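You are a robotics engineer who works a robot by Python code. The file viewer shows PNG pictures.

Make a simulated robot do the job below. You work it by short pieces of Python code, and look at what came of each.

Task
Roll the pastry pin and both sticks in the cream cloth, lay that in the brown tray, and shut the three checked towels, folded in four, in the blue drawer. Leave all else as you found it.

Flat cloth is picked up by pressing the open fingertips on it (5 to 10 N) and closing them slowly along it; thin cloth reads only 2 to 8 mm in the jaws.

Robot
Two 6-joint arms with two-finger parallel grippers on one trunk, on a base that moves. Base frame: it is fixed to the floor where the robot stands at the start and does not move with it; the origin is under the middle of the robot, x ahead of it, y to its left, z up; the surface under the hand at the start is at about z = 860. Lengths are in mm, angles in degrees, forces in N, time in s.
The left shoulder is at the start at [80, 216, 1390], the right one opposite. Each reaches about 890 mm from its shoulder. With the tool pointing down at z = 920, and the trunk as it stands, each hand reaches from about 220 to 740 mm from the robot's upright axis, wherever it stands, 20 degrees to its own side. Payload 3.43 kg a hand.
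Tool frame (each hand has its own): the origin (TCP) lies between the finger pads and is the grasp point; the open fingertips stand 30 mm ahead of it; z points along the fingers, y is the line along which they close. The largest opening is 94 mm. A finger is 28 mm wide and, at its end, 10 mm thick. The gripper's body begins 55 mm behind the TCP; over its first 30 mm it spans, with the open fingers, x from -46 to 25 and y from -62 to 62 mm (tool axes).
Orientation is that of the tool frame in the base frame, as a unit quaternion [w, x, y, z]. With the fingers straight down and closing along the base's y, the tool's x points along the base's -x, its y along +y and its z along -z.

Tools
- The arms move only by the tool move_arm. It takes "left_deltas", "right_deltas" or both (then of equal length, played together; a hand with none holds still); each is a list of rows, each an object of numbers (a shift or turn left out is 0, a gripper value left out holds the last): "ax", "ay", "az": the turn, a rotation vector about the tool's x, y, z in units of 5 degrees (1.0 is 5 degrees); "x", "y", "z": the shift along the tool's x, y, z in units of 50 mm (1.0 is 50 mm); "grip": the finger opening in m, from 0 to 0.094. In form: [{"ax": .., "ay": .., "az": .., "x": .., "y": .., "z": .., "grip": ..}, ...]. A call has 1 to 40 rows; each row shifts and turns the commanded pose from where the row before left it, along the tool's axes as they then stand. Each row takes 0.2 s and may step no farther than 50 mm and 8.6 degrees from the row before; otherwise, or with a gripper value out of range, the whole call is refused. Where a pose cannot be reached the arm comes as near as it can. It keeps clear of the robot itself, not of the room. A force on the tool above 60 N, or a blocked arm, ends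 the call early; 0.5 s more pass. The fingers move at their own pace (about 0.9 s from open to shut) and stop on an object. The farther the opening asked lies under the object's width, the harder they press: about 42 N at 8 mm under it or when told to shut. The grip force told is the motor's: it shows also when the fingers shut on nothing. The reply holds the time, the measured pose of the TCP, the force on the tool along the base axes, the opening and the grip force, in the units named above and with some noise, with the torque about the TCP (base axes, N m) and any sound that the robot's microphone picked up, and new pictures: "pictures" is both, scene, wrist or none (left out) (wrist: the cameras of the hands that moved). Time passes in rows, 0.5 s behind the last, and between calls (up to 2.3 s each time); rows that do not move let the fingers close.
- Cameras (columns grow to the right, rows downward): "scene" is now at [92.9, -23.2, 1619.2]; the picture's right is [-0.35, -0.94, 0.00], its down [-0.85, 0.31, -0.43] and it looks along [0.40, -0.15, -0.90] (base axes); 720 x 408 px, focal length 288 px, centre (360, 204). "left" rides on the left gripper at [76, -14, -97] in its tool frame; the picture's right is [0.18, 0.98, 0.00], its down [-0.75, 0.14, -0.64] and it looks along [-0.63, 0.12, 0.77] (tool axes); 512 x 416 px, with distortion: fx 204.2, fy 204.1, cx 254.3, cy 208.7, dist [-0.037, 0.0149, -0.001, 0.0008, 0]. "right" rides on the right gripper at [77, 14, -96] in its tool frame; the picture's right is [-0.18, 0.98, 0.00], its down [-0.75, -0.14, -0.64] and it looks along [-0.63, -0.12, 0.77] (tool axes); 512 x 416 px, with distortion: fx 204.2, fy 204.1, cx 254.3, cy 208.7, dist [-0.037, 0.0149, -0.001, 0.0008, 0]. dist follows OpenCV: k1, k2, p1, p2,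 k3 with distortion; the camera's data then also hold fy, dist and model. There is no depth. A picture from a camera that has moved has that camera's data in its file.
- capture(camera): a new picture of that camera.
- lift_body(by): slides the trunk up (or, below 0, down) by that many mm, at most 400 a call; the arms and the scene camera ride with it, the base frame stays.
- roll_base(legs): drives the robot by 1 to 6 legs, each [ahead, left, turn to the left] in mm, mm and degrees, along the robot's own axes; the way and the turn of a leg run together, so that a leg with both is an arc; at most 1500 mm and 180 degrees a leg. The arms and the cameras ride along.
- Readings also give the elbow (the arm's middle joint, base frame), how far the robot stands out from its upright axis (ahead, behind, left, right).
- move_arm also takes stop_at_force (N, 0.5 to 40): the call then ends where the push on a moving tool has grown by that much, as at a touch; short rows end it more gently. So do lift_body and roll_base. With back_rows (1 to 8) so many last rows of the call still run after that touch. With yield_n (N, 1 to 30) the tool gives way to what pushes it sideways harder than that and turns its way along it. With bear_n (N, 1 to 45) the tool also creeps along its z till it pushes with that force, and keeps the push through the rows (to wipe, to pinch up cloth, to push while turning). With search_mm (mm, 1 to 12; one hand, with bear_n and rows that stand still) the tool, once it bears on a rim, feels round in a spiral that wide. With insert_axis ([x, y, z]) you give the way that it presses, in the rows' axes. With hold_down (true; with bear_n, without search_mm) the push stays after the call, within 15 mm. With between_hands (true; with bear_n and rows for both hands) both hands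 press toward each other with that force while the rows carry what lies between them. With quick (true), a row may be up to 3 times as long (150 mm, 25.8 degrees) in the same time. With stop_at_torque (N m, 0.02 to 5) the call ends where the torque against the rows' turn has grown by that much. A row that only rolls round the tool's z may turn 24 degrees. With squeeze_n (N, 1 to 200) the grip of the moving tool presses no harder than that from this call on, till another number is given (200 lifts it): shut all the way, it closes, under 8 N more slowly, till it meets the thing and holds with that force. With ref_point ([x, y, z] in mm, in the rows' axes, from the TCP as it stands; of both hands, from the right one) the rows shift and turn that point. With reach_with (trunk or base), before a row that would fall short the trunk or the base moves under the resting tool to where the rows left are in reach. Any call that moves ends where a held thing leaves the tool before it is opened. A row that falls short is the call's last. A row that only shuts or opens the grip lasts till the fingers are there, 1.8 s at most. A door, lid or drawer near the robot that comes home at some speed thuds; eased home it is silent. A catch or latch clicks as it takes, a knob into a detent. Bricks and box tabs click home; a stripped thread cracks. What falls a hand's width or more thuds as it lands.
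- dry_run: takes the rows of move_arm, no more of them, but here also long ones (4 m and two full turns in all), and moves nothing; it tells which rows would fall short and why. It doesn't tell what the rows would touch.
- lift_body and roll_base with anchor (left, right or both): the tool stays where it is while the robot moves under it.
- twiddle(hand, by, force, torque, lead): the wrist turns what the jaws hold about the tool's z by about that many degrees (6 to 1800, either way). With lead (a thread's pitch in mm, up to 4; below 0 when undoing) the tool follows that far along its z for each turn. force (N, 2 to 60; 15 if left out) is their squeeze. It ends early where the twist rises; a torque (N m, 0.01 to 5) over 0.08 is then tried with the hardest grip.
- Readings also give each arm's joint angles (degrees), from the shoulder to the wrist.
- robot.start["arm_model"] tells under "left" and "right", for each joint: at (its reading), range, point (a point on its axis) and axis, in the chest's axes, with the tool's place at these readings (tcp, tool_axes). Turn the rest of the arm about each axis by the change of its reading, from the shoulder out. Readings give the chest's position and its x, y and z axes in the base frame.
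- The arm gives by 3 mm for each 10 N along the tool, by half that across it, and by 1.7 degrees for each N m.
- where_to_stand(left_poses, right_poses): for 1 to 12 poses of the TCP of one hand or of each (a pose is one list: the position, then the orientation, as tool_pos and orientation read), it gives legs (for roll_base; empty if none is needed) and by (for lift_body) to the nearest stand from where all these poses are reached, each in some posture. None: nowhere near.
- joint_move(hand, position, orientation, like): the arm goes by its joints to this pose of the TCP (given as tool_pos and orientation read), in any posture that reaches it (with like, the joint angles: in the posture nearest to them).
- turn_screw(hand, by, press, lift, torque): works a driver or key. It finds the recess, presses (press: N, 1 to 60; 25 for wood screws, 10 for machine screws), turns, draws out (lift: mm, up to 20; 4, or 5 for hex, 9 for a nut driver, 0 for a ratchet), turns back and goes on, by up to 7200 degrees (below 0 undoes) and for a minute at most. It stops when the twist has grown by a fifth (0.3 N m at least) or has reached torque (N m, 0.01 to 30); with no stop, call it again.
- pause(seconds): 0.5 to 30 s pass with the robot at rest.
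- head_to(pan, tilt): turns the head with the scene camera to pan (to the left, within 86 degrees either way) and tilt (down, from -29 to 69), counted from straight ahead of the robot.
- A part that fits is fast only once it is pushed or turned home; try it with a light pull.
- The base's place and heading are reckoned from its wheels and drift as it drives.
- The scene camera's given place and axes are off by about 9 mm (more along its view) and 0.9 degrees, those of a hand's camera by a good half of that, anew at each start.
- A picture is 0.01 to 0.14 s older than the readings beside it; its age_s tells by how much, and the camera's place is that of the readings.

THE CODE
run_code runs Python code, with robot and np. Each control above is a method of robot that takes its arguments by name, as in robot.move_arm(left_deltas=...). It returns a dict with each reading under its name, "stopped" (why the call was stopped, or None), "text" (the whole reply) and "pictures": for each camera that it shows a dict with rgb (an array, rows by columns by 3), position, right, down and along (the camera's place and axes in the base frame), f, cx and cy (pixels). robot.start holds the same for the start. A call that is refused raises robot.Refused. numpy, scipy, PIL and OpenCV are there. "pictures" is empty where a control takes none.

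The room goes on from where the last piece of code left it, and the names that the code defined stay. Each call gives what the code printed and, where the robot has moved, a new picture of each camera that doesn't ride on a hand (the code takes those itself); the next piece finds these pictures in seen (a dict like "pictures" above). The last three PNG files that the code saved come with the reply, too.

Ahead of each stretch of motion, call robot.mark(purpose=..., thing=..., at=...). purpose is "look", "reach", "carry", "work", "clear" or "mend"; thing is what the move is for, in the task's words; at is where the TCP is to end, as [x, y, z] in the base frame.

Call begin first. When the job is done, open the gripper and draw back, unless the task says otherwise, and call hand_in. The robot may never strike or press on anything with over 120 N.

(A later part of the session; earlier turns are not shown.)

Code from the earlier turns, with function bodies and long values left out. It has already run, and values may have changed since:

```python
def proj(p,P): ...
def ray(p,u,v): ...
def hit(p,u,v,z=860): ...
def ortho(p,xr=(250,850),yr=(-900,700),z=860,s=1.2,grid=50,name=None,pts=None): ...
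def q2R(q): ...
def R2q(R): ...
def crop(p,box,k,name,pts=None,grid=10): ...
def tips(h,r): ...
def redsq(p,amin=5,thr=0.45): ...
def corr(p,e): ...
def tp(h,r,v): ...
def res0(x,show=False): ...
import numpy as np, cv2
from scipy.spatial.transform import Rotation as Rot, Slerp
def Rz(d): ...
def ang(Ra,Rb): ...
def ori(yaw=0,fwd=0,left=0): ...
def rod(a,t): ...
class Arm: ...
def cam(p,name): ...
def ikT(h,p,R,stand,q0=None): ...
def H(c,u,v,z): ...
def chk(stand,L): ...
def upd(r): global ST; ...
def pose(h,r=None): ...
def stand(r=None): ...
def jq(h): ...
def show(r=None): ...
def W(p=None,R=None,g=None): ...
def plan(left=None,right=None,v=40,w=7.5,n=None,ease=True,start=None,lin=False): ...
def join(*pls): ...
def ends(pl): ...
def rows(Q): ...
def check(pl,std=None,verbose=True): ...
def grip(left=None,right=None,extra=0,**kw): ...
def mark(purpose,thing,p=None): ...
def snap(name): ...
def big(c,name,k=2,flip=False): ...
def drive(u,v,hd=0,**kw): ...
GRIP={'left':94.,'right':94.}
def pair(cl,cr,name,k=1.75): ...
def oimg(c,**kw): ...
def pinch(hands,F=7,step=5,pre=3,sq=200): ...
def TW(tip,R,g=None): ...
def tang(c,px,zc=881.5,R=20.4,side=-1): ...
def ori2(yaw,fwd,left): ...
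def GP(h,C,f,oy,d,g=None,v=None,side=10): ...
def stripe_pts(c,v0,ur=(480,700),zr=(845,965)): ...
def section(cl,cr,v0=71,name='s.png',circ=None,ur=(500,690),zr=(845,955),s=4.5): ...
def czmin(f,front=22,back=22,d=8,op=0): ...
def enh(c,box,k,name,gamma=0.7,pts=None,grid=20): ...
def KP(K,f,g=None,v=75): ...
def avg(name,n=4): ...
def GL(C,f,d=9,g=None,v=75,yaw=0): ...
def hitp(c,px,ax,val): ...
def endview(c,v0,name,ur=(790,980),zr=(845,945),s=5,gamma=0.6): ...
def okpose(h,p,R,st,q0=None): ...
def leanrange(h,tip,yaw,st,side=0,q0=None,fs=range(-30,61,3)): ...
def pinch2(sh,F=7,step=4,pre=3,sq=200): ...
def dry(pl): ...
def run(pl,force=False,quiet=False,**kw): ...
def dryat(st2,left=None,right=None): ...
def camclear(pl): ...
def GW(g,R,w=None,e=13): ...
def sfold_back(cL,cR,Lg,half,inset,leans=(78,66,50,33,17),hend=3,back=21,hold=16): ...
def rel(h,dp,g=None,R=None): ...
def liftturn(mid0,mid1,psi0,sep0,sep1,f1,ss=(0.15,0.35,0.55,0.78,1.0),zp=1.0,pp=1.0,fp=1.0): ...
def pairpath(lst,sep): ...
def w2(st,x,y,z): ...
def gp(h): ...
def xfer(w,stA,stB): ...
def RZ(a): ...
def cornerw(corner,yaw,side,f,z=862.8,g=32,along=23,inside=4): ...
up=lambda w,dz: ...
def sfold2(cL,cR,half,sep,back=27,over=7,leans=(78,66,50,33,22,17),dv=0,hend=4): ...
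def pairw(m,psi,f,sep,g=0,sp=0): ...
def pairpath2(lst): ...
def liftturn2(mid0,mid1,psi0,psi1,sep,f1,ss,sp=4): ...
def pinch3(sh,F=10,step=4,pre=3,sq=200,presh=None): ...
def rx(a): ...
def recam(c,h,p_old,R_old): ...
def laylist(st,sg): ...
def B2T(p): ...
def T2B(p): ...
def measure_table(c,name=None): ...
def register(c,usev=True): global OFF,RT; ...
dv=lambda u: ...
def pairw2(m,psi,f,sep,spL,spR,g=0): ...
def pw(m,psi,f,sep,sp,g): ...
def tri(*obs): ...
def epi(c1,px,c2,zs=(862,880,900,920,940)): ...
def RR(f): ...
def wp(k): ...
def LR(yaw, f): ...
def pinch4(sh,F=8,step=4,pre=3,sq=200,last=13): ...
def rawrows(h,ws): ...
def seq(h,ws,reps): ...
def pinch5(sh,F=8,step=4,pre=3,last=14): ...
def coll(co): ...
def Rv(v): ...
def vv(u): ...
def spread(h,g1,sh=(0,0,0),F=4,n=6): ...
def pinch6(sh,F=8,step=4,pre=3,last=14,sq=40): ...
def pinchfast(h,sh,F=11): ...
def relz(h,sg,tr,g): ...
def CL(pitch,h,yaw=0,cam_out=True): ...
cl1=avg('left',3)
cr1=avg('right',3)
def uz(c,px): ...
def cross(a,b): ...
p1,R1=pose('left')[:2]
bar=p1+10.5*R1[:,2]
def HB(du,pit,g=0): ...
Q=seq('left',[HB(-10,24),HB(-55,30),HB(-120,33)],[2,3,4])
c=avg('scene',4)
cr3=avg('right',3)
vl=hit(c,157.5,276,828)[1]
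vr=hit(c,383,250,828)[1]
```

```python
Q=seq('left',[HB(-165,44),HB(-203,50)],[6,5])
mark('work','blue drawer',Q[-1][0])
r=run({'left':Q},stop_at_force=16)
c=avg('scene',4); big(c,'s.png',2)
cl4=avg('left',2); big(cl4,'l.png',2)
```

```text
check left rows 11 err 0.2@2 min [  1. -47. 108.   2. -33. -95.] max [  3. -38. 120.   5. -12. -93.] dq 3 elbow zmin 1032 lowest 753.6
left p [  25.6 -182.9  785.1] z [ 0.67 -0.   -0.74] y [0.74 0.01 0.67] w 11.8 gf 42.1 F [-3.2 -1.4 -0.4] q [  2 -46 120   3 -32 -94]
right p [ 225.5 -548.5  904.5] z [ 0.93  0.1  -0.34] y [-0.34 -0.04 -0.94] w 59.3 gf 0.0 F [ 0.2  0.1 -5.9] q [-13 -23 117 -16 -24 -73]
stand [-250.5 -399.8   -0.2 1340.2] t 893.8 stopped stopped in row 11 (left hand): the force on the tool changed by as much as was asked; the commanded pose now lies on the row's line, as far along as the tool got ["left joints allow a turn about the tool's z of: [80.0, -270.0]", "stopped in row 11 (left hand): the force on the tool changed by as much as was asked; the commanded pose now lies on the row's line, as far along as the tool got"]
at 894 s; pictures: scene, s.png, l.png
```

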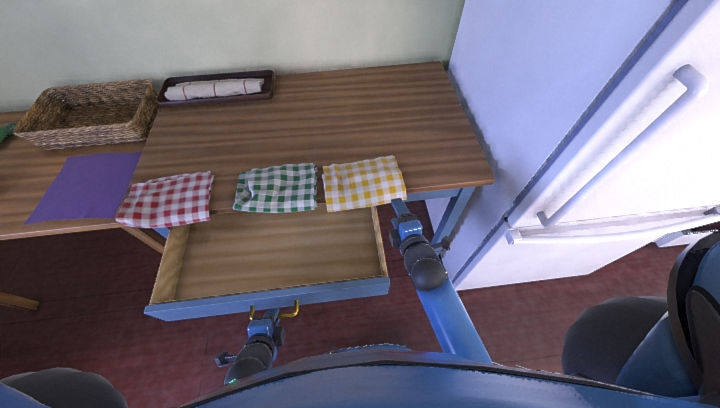

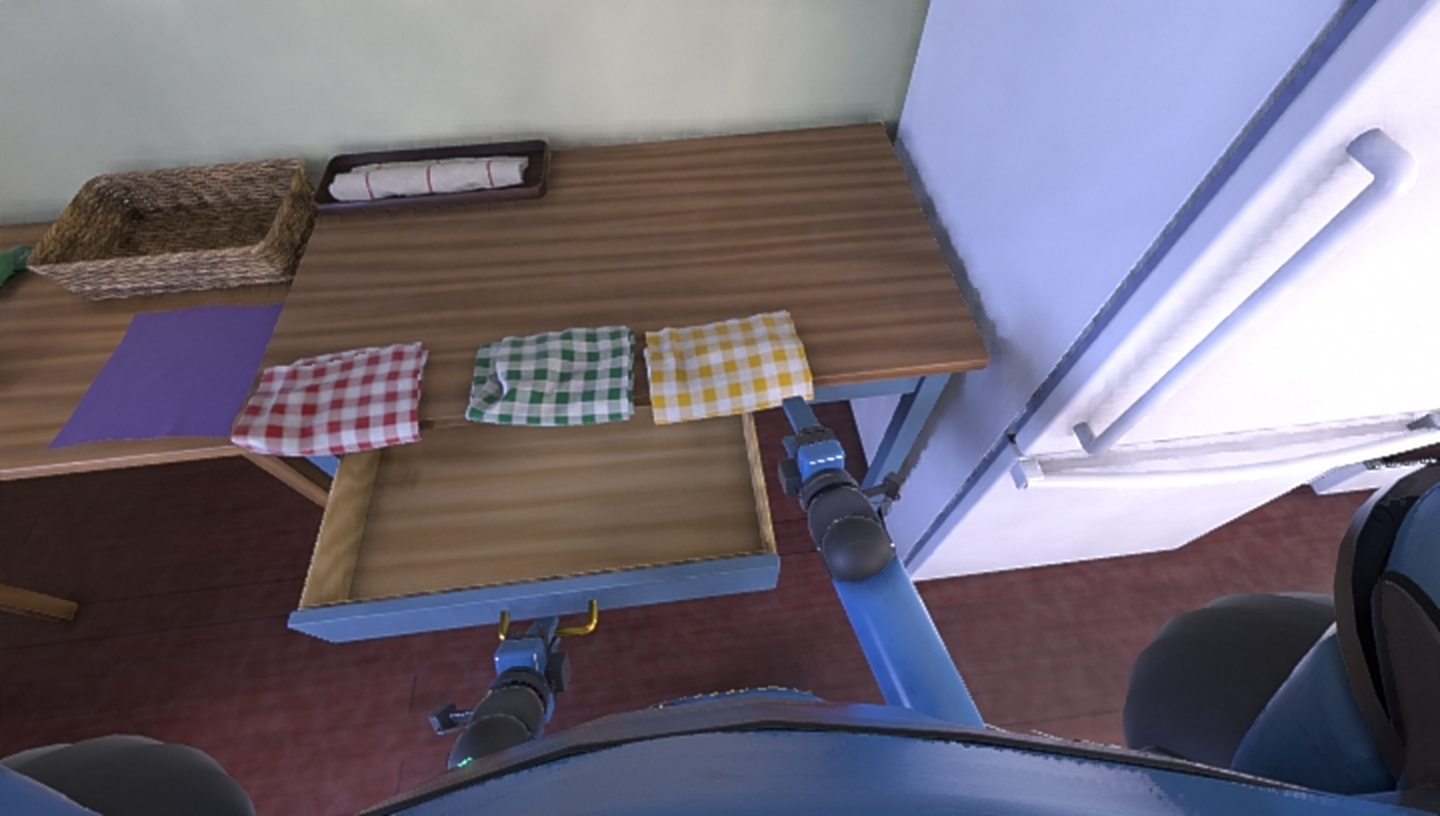

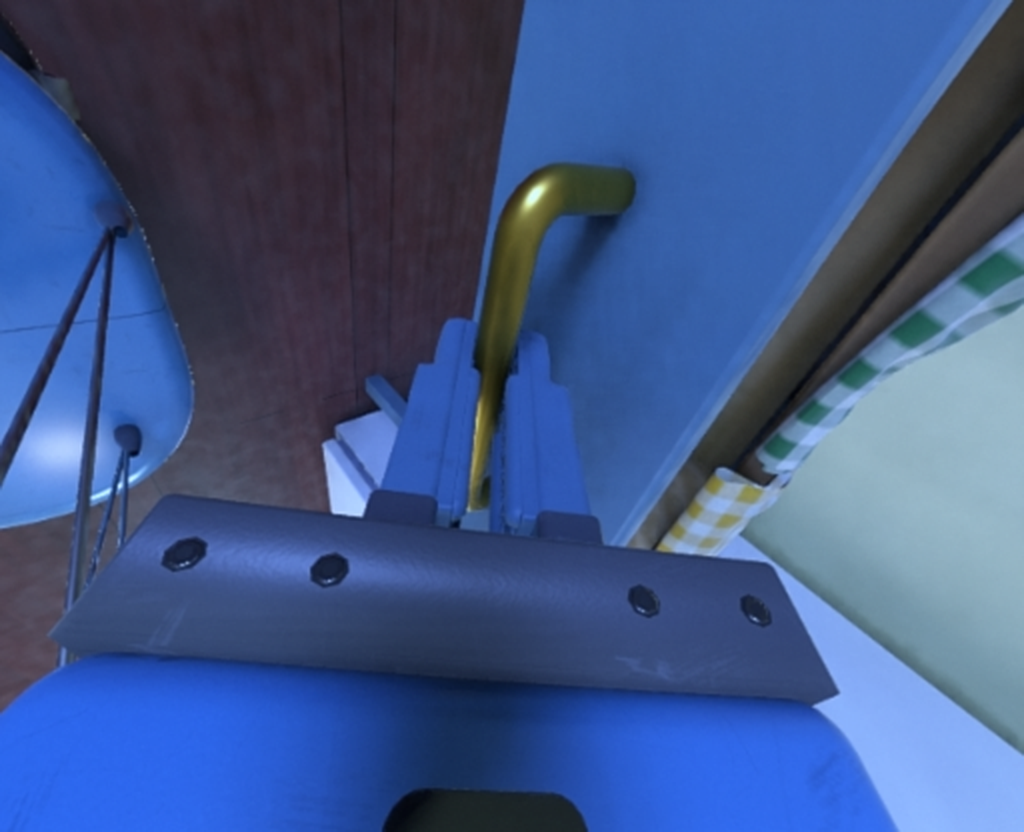

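```python
cS4=c; HP1=pose('left')[0].copy(); RH1=pose('left')[1].copy()
print('panel',hit(c,289/2,625/2,828).round(0),hit(c,779/2,566/2,828).round(0),'inner',hit(c,500/2,584/2,828).round(0))
cr4=avg('right',3)
print('yellow spine right end',tri((c,(406.3,200)),(cr4,(577/2,108/2))))
print('yellow spine left end',tri((c,(327.7,213)),(cl4,(722/2,468/2))))
_=enh(cr4,(200,40,320,240),5,'er.png',0.8); _=enh(c,(225,145,415,225),8,'e.png',0.8,grid=10)
_=enh(cl4,(310,90,512,290),5,'el.png',0.8)
print('table edge seen by right cam on z=860',hit(cr4,480/2,40/2,860).round(0),hit(cr4,492/2,115/2,860).round(0),' lower edge z=836',hit(cr4,542/2,50/2,836).round(0))
```

```text
panel [ 76. 127. 828.] [  72. -499.  828.] inner [  95. -135.  828.]
yellow spine right end (array([ 322.4, -596.8,  827.6]), [0.4, 0.4])
yellow spine left end (array([ 314.9, -347. ,  819.6]), [3.7, 3.7])
table edge seen by right cam on z=860 [ 341. -624.  860.] [ 339. -599.  860.]  lower edge z=836 [ 336. -617.  836.]
at 894 s; pictures: er.png, e.png, el.png
```

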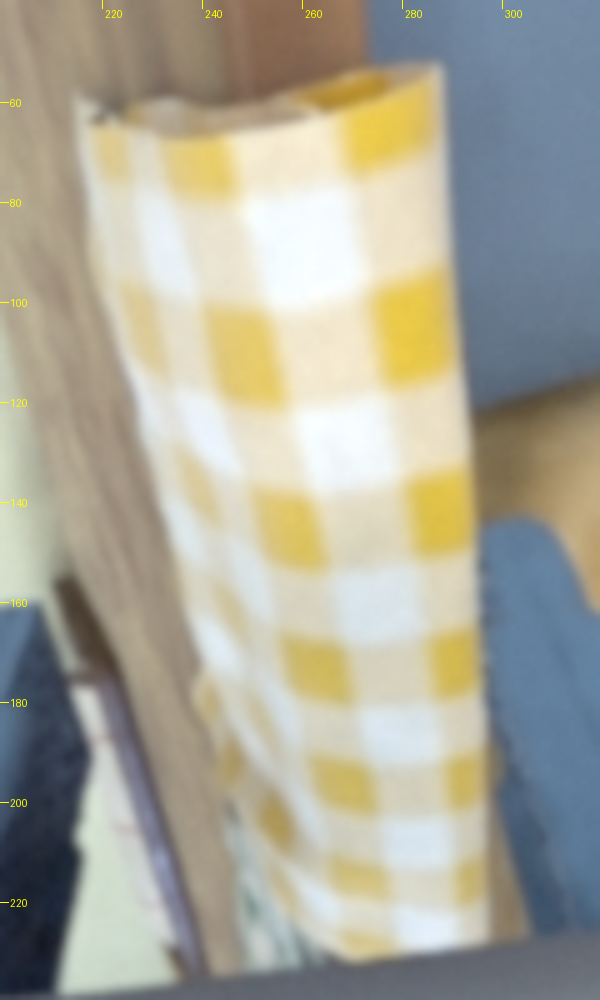

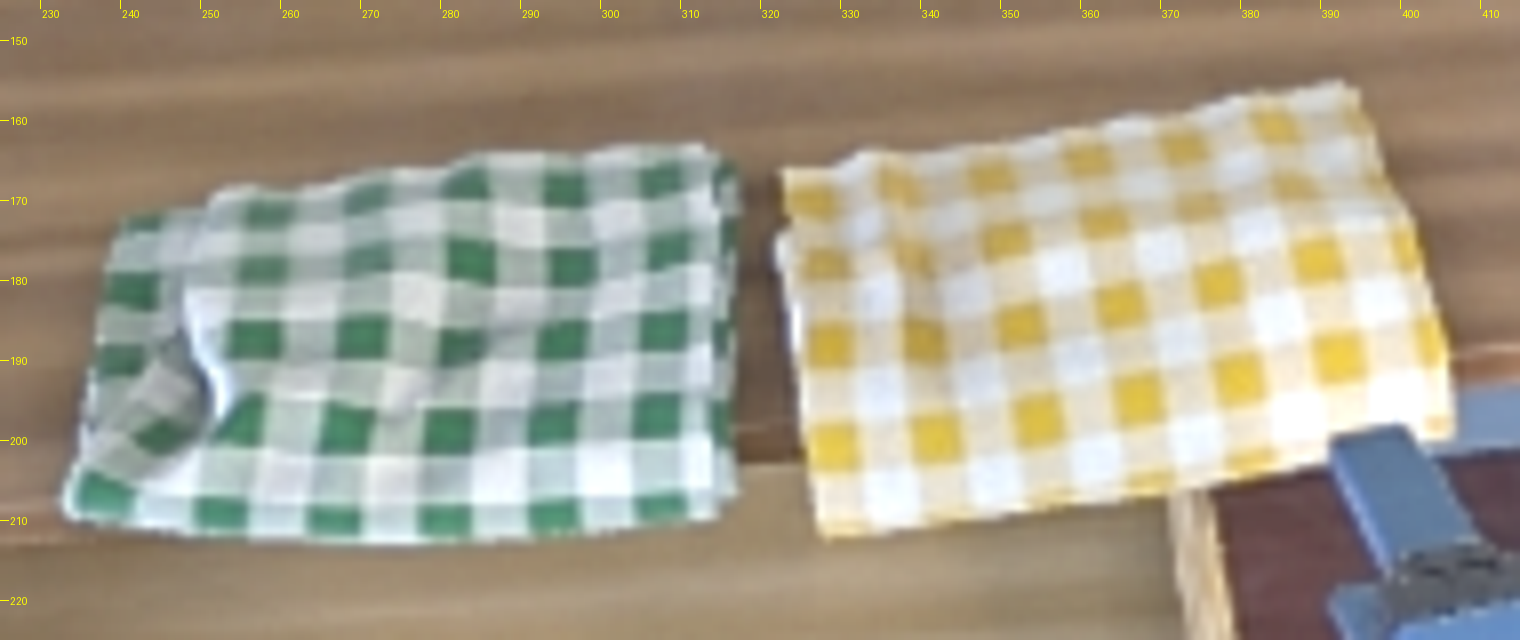

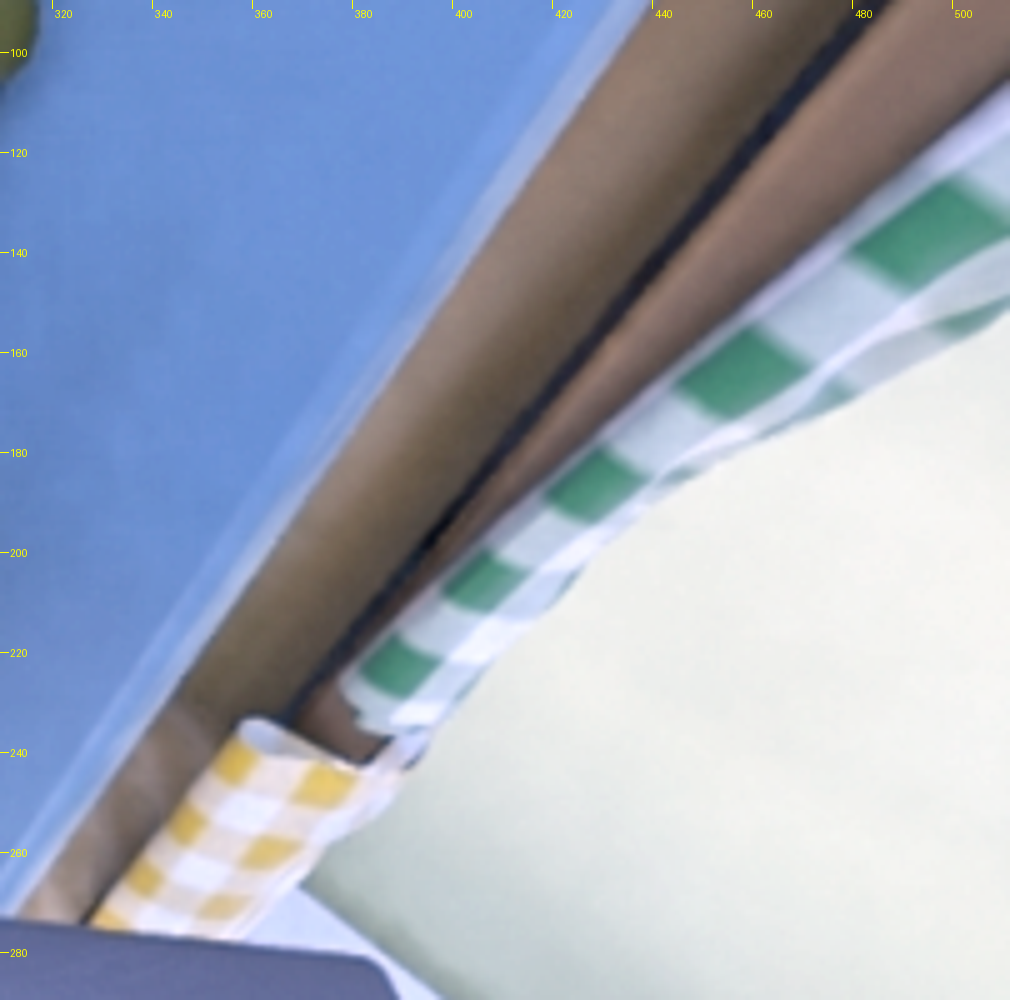

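```python
p,R=pose('left')[:2]
mark('clear','blue drawer',p-32*R[:,2])
Q=seq('left',[W(p,R,26),W(p-33*R[:,2],R,26)],[1,2])
run({'left':Q},quiet=True)
p,R=pose('left')[:2]; print(p)
mark('reach','yellow checked towel',[262,-392,867])
RL=CL(14,'left',-4); RRr=CL(14,'right',4)
pl=plan(left=[W(p+[0,-5,70],CL(50,'left'),40),W([60,-230,925],CL(42,'left'),60),W([190,-350,910],CL(24,'left',-4),86),W([262,-392,867],RL,86)],
        right=[W([232,-552,895],CL(19,'right',5),70),W([262,-557,867],RRr,86)],v=40)
for h,Q in pl.items():
    print(h); 
    for q in Q: print('  ',q[0].round(0),np.round(np.degrees(np.arcsin(-q[1][2,2]))),round(q[2]))
dry(pl)
```

```text
[   6.91638473 -182.85661874  809.4       ]
left
   [   7. -183.  809.] 48.0 26
   [   7. -183.  829.] 49.0 29
   [   7. -185.  861.] 50.0 35
   [  10. -191.  890.] 50.0 43
   [  34. -210.  915.] 46.0 52
   [  63. -233.  925.] 42.0 61
   [  89. -257.  924.] 38.0 66
   [ 116. -283.  922.] 34.0 71
   [ 143. -310.  918.] 30.0 77
   [ 170. -335.  914.] 27.0 82
   [ 197. -355.  908.] 23.0 86
   [ 225. -373.  894.] 19.0 86
   [ 249. -386.  877.] 16.0 86
   [ 262. -392.  867.] 14.0 86
right
   [ 226. -549.  904.] 20.0 60
   [ 227. -549.  903.] 20.0 61
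   [ 228. -550.  901.] 20.0 64
   [ 230. -551.  898.] 19.0 67
   [ 232. -552.  895.] 19.0 70
   [ 235. -553.  892.] 19.0 72
   [ 238. -554.  888.] 18.0 74
   [ 241. -554.  885.] 18.0 76
   [ 244. -555.  882.] 17.0 78
   [ 248. -556.  879.] 16.0 80
   [ 252. -556.  875.] 16.0 82
   [ 256. -557.  872.] 15.0 84
   [ 260. -557.  869.] 14.0 85
   [ 262. -557.  867.] 14.0 86
DRY: every row is in reach
at 896 s; pictures: scene
```

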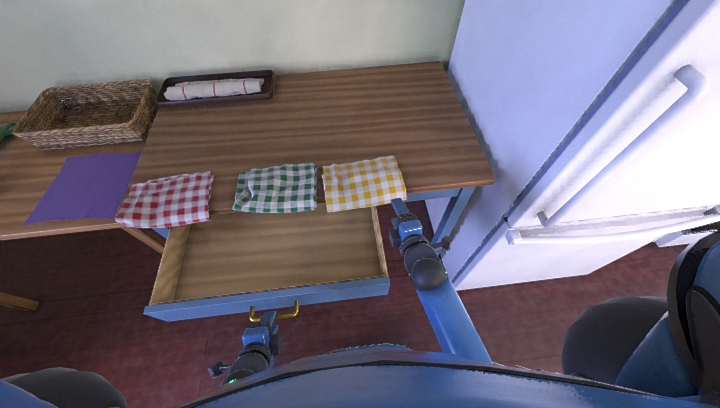

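```python
run(pl)
cl5=avg('left',3); cr5=avg('right',3); _=pair(cl5,cr5,'p.png')
c=avg('scene',3); big(c,'s.png',2)
```

```text
check left rows 13 err 0.1@5 min [-41. -54.  94. -72. -58. -98.] max [  4.  -8. 144.   6. -32. -12.] dq 18 elbow zmin 976 lowest 771.6
 check right rows 13 err 0.2@5 min [-13. -23. 102. -37. -25. -73.] max [-11. -18. 117. -16. -11. -51.] dq 3 elbow zmin 984 lowest 808.3
left p [ 262.2 -392.2  866.9] z [ 0.97 -0.07 -0.24] y [ 0.24 -0.02  0.97] w 85.7 gf 0.0 F [ 2.   2.2 -2.1] q [-40  -8  94 -72 -37 -12]
right p [ 262.  -557.6  867.3] z [ 0.97  0.07 -0.24] y [-0.24 -0.02 -0.97] w 85.2 gf 0.0 F [-1.4  0.1 -4.8] q [-11 -18 102 -37 -10 -52]
stand [-249.6 -399.6   -0.2 1340.3] t 899.5 stopped None ["left joints allow a turn about the tool's z of: [160.0, -180.0]", "right joints allow a turn about the tool's z of: [220.0, -120.0]"]
at 900 s; pictures: scene, p.png, s.png
```

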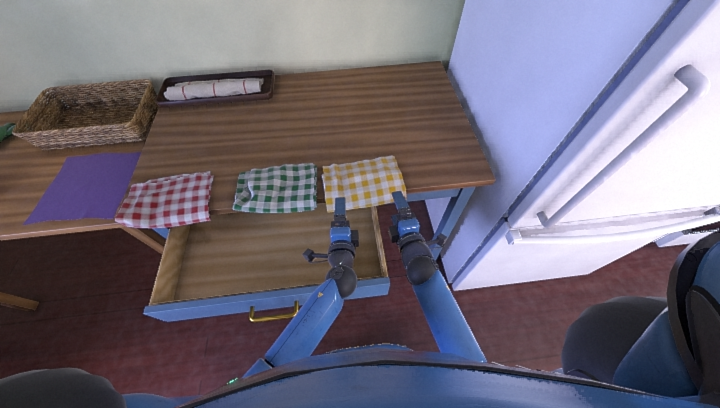

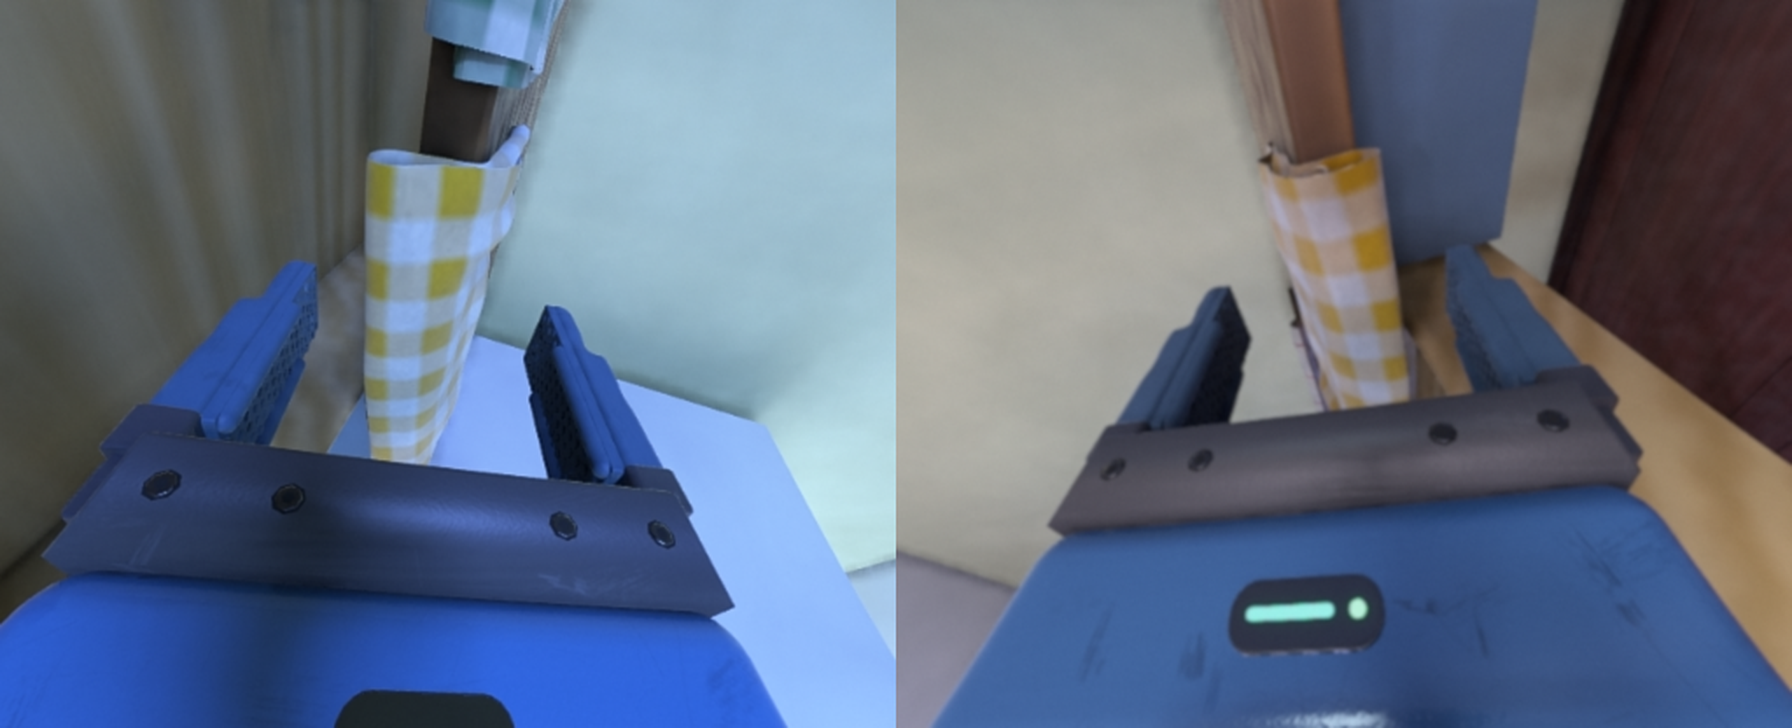

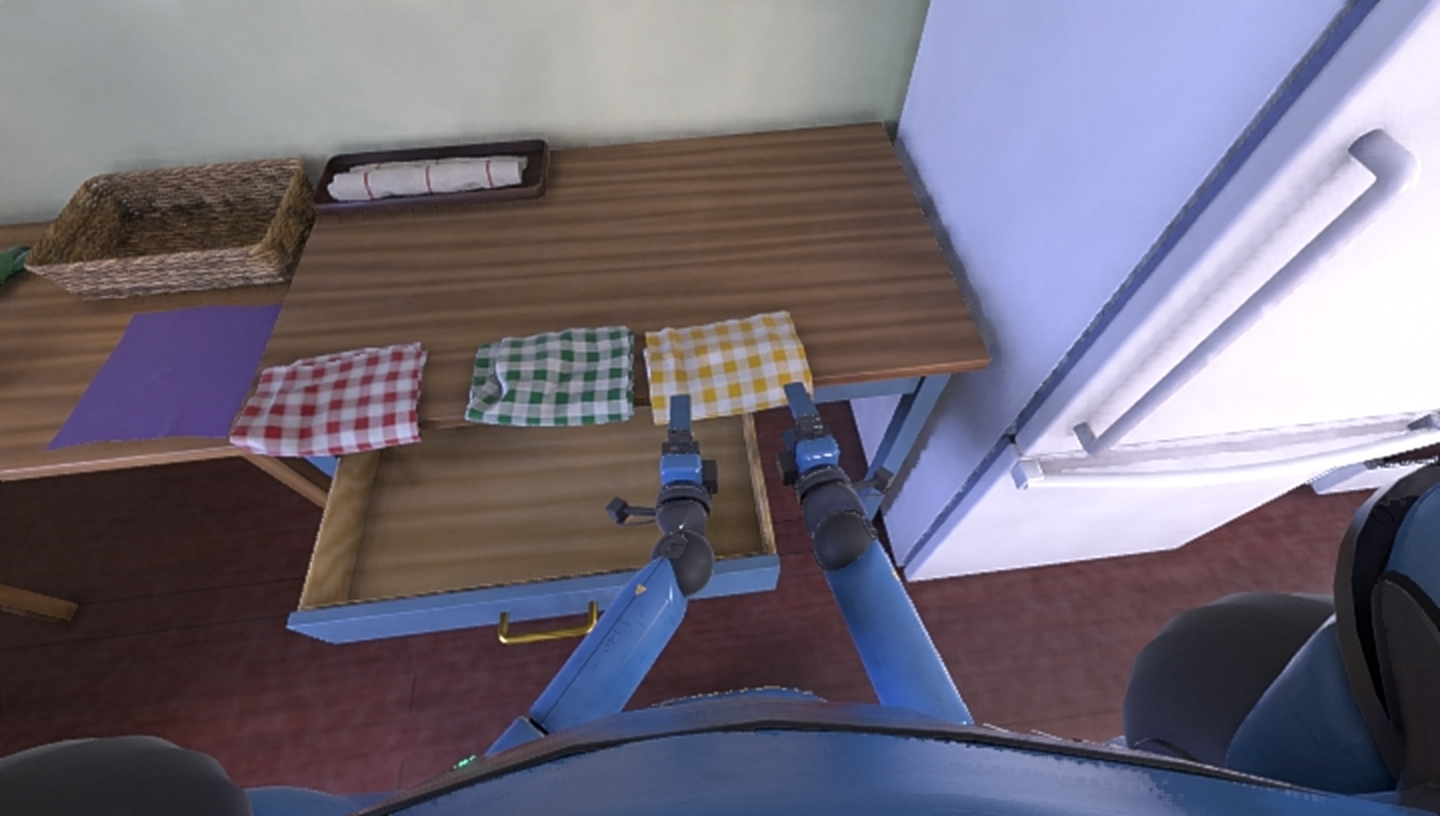

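```python
k=1.75
print('yellow L end',tri((cS4,(327.7,213)),(cl5,(369/k,156/k))))
print('yellow R end',tri((cS4,(406.3,200)),(cr5,((1378-896)/k,150/k))),tri((cr4,(288,53)),(cr5,((1378-896)/k,150/k))))
print('green R end (outer, inner)',tri((cS4,(314.5,210)),(cl5,(430/k,36/k))),tri((cS4,(316.7,207.5)),(cl5,(456/k,76/k))))
print('table lower edge (left cam x old left cam)',cross(uz(cl5,(424/k,120/k)),uz(cl1,(385/k,278/k))))
print('table top edge L',cross(uz(cl5,(492/k,120/k)),uz(cS4,(320,198.7))),' lower',cross(uz(cl5,(424/k,120/k)),uz(cS4,(320,203))))
print('table top edge R',cross(uz(cr5,((1280-896)/k,100/k)),uz(cr1,((1050-896)/k,322/k))),' lower',cross(uz(cr5,((1348-896)/k,100/k)),uz(cr1,((1050-896)/k,304/k))))
print('top edge on z=860: L',hit(cl1,385/k,292/k,860).round(0),'R',hit(cr1,(1050-896)/k,322/k,860).round(0),hit(cr1,(1550-896)/k,262/k,860).round(0))
_=enh(cr1,(60,130,200,215),7,'er.png',0.8,grid=10)
```

```text
yellow L end (array([ 309.1, -350. ,  824.9]), [0.4, 0.4])
yellow R end (array([ 322.8, -597.3,  827.4]), [0.9, 0.9]) (array([ 324.5, -597.7,  827.3]), [0.1, 0.1])
green R end (outer, inner) (array([ 314.7, -313.7,  840.9]), [1.0, 1.0]) (array([ 316.8, -321.6,  850.1]), [0.9, 0.9])
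table lower edge (left cam x old left cam) [339.4 834.8]
table top edge L [339.8 861.2]  lower [342.3 833.9]
table top edge R [334.9 861.1]  lower [342.7 832.7]
top edge on z=860: L [ 328. -330.  860.] R [ 336. -652.  860.] [ 338. -342.  860.]
at 900 s; pictures: er.png
```

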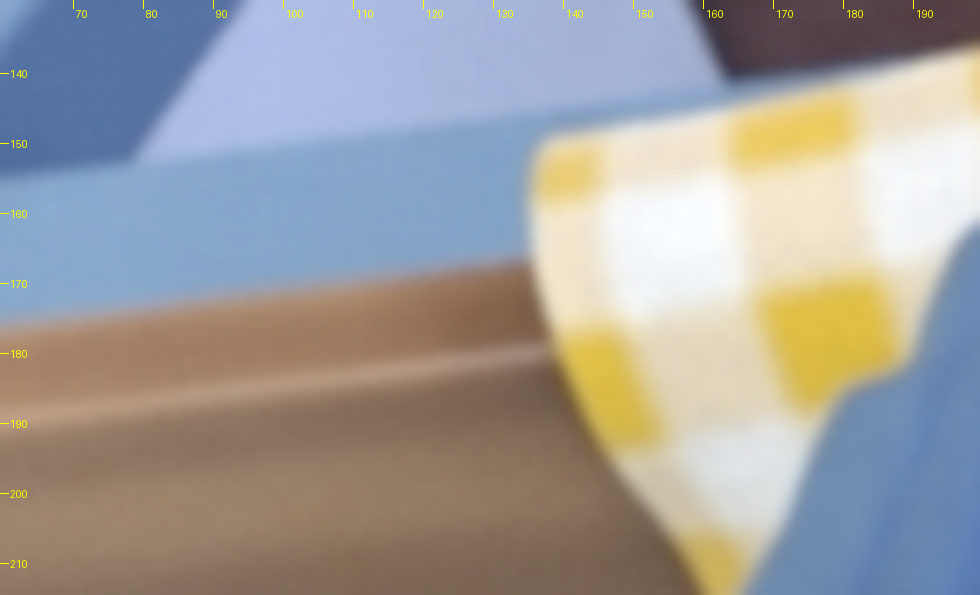

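```python
def LT(u,v,z,R,g):
    """waypoint from the lower finger's inner tip"""
    upv=R[:,1]*np.sign(R[2,1]); return W(np.array([u,v,z])-30*R[:,2]+upv*g/2,R,g)
def clampws(v,R,ue=340,zlow=808,g0=86):
    return [LT(ue-3,v,zlow,R,g0),LT(ue-6,v,zlow+22,R,g0-16),LT(ue-7,v,852,R,36),LT(ue-6,v,866,R,10),TW([ue-5,v,870],R,0)]
wl=clampws(-396,RL); wr=clampws(-553,RRr,339)
print([w[0].round(0) for w in wl])
mark('reach','yellow checked towel',wl[-1][0])
pl={'left':seq('left',wl+[wl[-1]],[4,2,3,2,1,2]),'right':seq('right',wr+[wr[-1]],[4,2,3,2,1,2])}
run(pl)
cl6=avg('left',2); cr6=avg('right',2); _=pair(cl6,cr6,'p.png')
c=avg('scene',3); _=enh(c,(280,135,460,275),7,'e.png',0.8,grid=10)
```

```text
[array([ 318., -395.,  857.]), array([ 313., -395.,  871.]), array([ 308., -394.,  877.]), array([ 306., -394.,  878.]), array([ 306., -394.,  877.])]
 check left rows 14 err 0.2@6 min [-40.  -8.  84. -73. -37. -18.] max [-34.   0.  93. -67. -31. -11.] dq 3 elbow zmin 976 lowest 798.3
 check right rows 14 err 0.1@5 min [-11. -18.  93. -37. -13. -64.] max [-10.  -9. 102. -25. -10. -52.] dq 3 elbow zmin 977 lowest 798.3
left p [ 305.9 -393.6  877.1] z [ 0.97 -0.07 -0.24] y [ 0.24 -0.02  0.97] w 7.9 gf 28.7 F [ 1.5 -0.2 -2.7] q [-35  -2  90 -67 -33 -18]
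right p [ 305.5 -554.5  876.4] z [ 0.97  0.06 -0.24] y [-0.24 -0.02 -0.97] w 9.1 gf 42.1 F [-0.9  0.1 -6.7] q [-10 -11  99 -27 -13 -62]
stand [-249.6 -399.6   -0.2 1340.2] t 902.7 stopped None ["left joints allow a turn about the tool's z of: [150.0, -190.0]", "right joints allow a turn about the tool's z of: [240.0, -110.0]"]
at 903 s; pictures: scene, p.png, e.png
```

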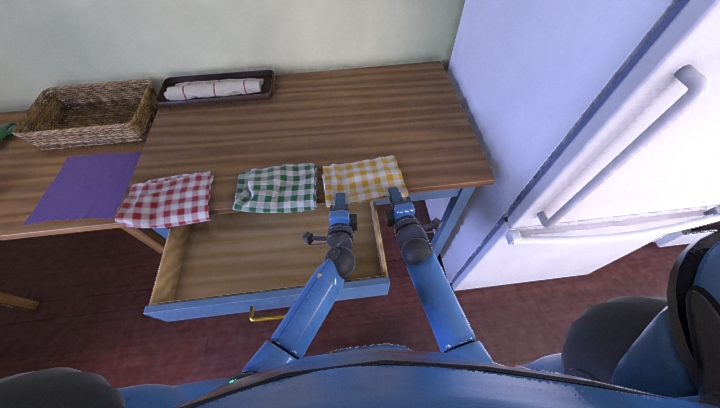

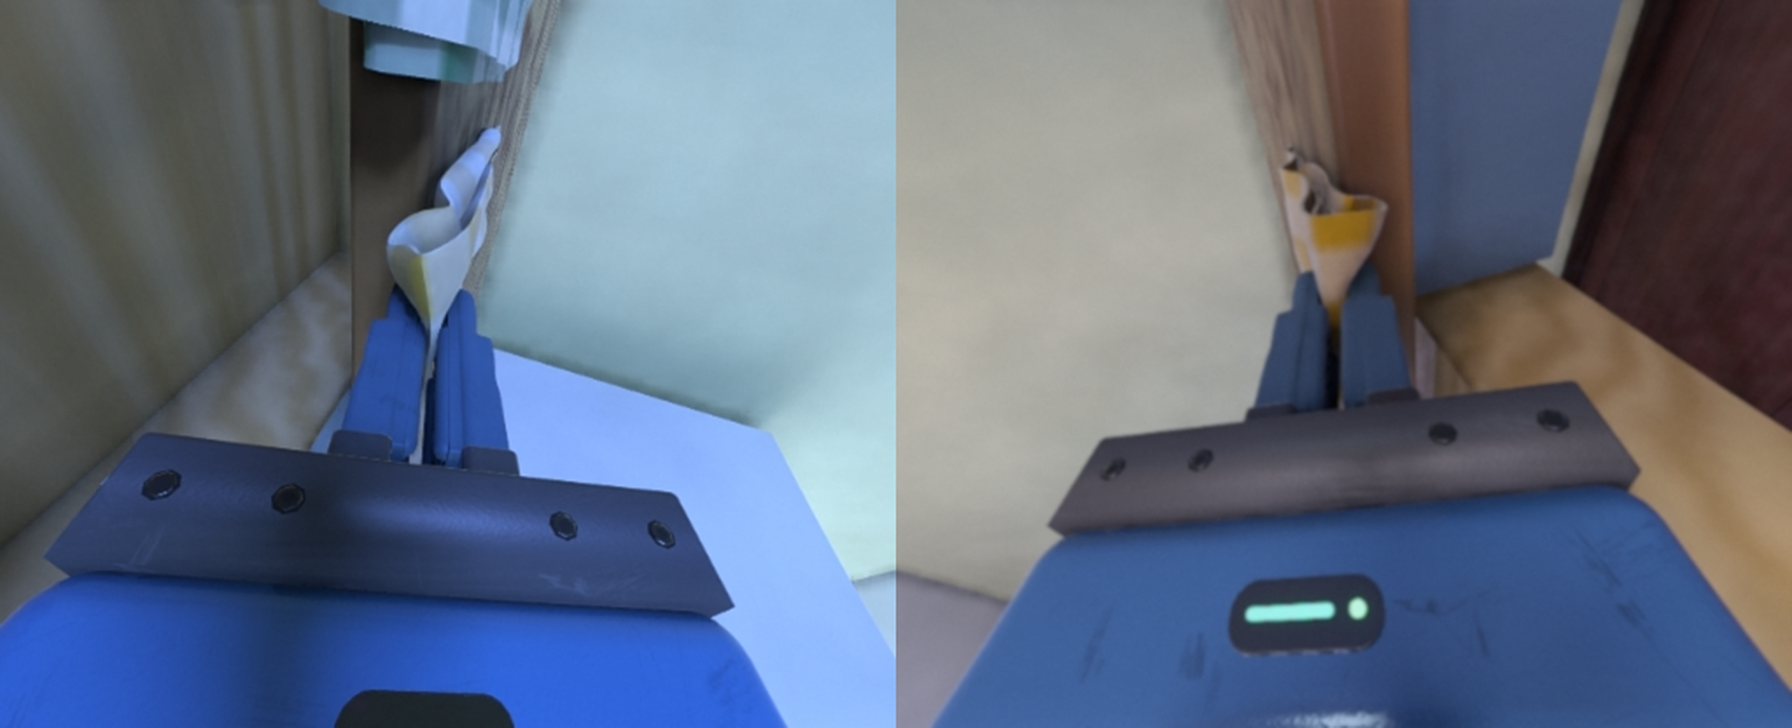

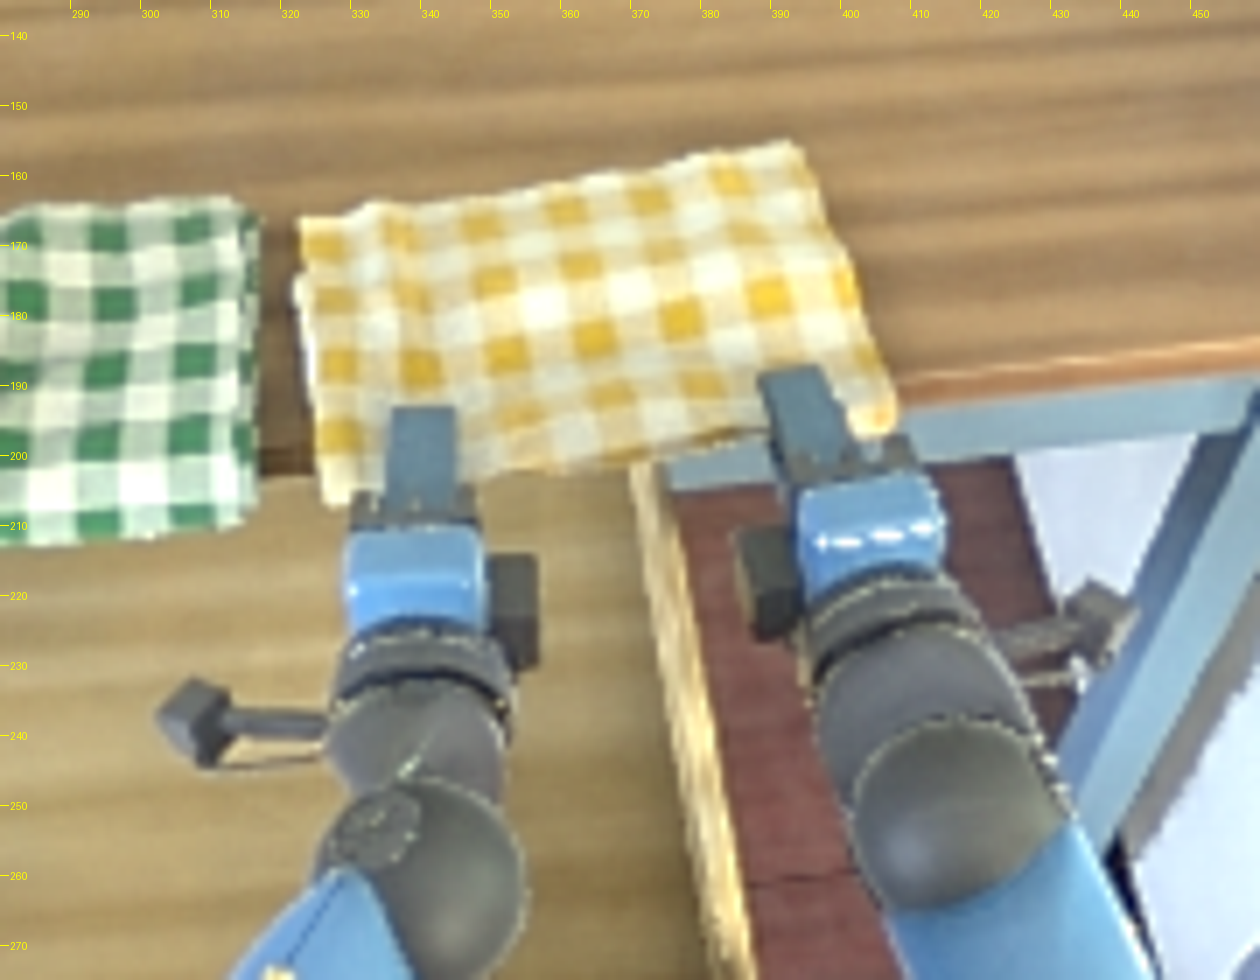

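```python
def tip(h):
    p,R=pose(h)[:2]; return p+30*R[:,2]
def grab():
    global PG
    M=(tip('left')+tip('right'))/2
    PG=dict(M=M,**{h:(tip(h)-M,pose(h)[1].copy()) for h in ('left','right')})
    PG['th']=np.degrees(np.arcsin(-np.mean([PG[h][1][2,2] for h in ('left','right')])))
    print(M.round(1),PG['th'])
def PW(u,v,z,th,yaw=0,g=0):
    Rt=Rot.from_euler('y',th-PG['th'],degrees=True).as_matrix()@RZ(yaw)
    return {h:TW(np.array([u,v,z])+Rt@PG[h][0],Rt@PG[h][1],g) for h in ('left','right')}
def ppath(keys,step=22,dth=7,g=0):
    """smooth rigid two-hand path through keys (u,v,z,th,yaw)"""
    from scipy.interpolate import PchipInterpolator
    K=np.array(keys,float); d=np.diff(K,axis=0)
    L=np.maximum(np.linalg.norm(d[:,:3],axis=1)/step,np.abs(d[:,3])/dth); s=np.r_[0,np.cumsum(L)]
    n=int(np.ceil(s[-1]))+1; t=np.linspace(0,1,n+1); e=1.0/n
    vel=np.minimum(1,np.minimum((np.arange(n)+1)/2.0,(n-np.arange(n))/2.0)); t=np.r_[0,np.cumsum(vel)]/vel.sum()
    P=PchipInterpolator(s,K)(t*s[-1])
    return {h:[(*pose(h)[:2],GRIP[h])]+[tuple(PW(*p,g=g)[h]) for p in P[1:]] for h in ('left','right')}
grab(); M=PG['M']
keys=[(*M,PG['th'],0),(325,M[1],920,28,-1.5),(288,M[1]+3,985,50,-3.5),(272,-435,1005,62,-4),(272,-360,998,68,-4),(276,-342,960,70,-4),(282,-342,900,70,-4)]
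KY=keys
pl=ppath(keys,step=24); print(len(pl['left'])); print(PW(*keys[-1])['left'][1].round(2)); dry(pl)
mark('carry','yellow checked towel',pl['left'][-1][0])
run(pl)
cl6=avg('left',2); cr6=avg('right',2); _=pair(cl6,cr6,'p.png')
c=avg('scene',3); big(c,'s.png',2)
```

```text
[ 334.8 -474.1  869.5] 14.043201399033915
17
[[ 0.08  0.94  0.34]
 [ 0.99 -0.04 -0.14]
 [-0.12  0.35 -0.93]]
DRY: right hand would fall short: row 9, 10 (row 9: joint 5 at its end (1 is at the shoulder); short by 8.0 mm and 1.0 degrees; another posture of the arm reaches the last pose; with reach_with the robot looks for a place from which the rows are in reach)
Traceback (most recent call last):
  File "code318", line 26, in <module>
    run(pl)
    ~~~^^^^
  File "code95", line 6, in run
    raise RuntimeError('dry: '+d['text'][:700])
RuntimeError: dry: right hand would fall short: row 9, 10 (row 9: joint 5 at its end (1 is at the shoulder); short by 8.0 mm and 1.0 degrees; another posture of the arm reaches the last pose; with reach_with the robot looks for a place from which the rows are in reach)
at 904 s; pictures: scene
```

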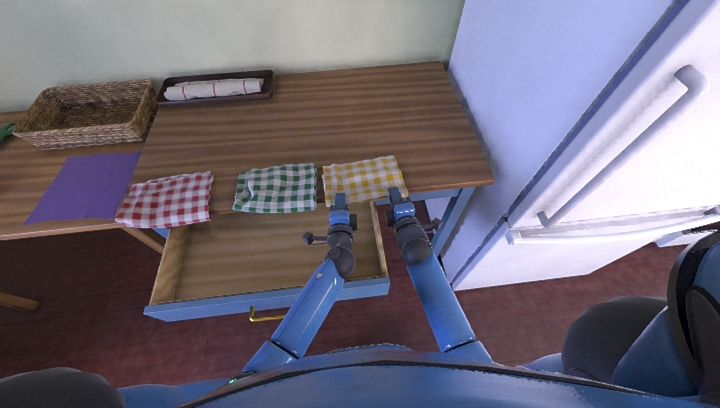

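```python
keys=[(*M,PG['th'],0),(325,M[1],920,25,-1.5),(286,M[1]+3,982,40,-3.5),(266,-435,1000,48,-4),(264,-360,994,53,-4),(270,-342,955,61,-4),(280,-342,900,68,-4)]
KY=keys
pl=ppath(keys,step=24); print(len(pl['left']))
mark('carry','yellow checked towel',pl['left'][-1][0])
run(pl)
cl6=avg('left',2); cr6=avg('right',2); _=pair(cl6,cr6,'p.png')
c=avg('scene',3); big(c,'s.png',2)
```

```text
17
 check left rows 16 err 0.2@2 min [ -35.   -3.   90.  -67. -100.  -85.] max [ -7.   6. 132.   5. -33. -18.] dq 15 elbow zmin 977 lowest 830.0
 check right rows 16 err 0.2@2 min [ -32.  -11.   99.  -27. -104.  -79.] max [-10.  13. 134. -10. -13. -62.] dq 12 elbow zmin 976 lowest 829.6
left p [ 271.9 -259.9  922.2] z [ 0.37 -0.14 -0.92] y [ 0.92 -0.04  0.38] w 7.7 gf 27.9 F [-0.2 -0.4 -0.8] q [ -7   6 114   5 -97 -85]
right p [ 264.7 -420.4  932.4] z [ 0.38 -0.   -0.93] y [-0.93 -0.   -0.38] w 9.1 gf 42.5 F [ 0.4  2.3 -3.5] q [ -29   12  108  -11 -100  -65]
stand [-249.4 -399.7   -0.2 1340.2] t 907.3 stopped None ["left joints allow a turn about the tool's z of: [80.0, -250.0]", "right joints allow a turn about the tool's z of: [230.0, -100.0]"]
at 908 s; pictures: scene, p.png, s.png
```

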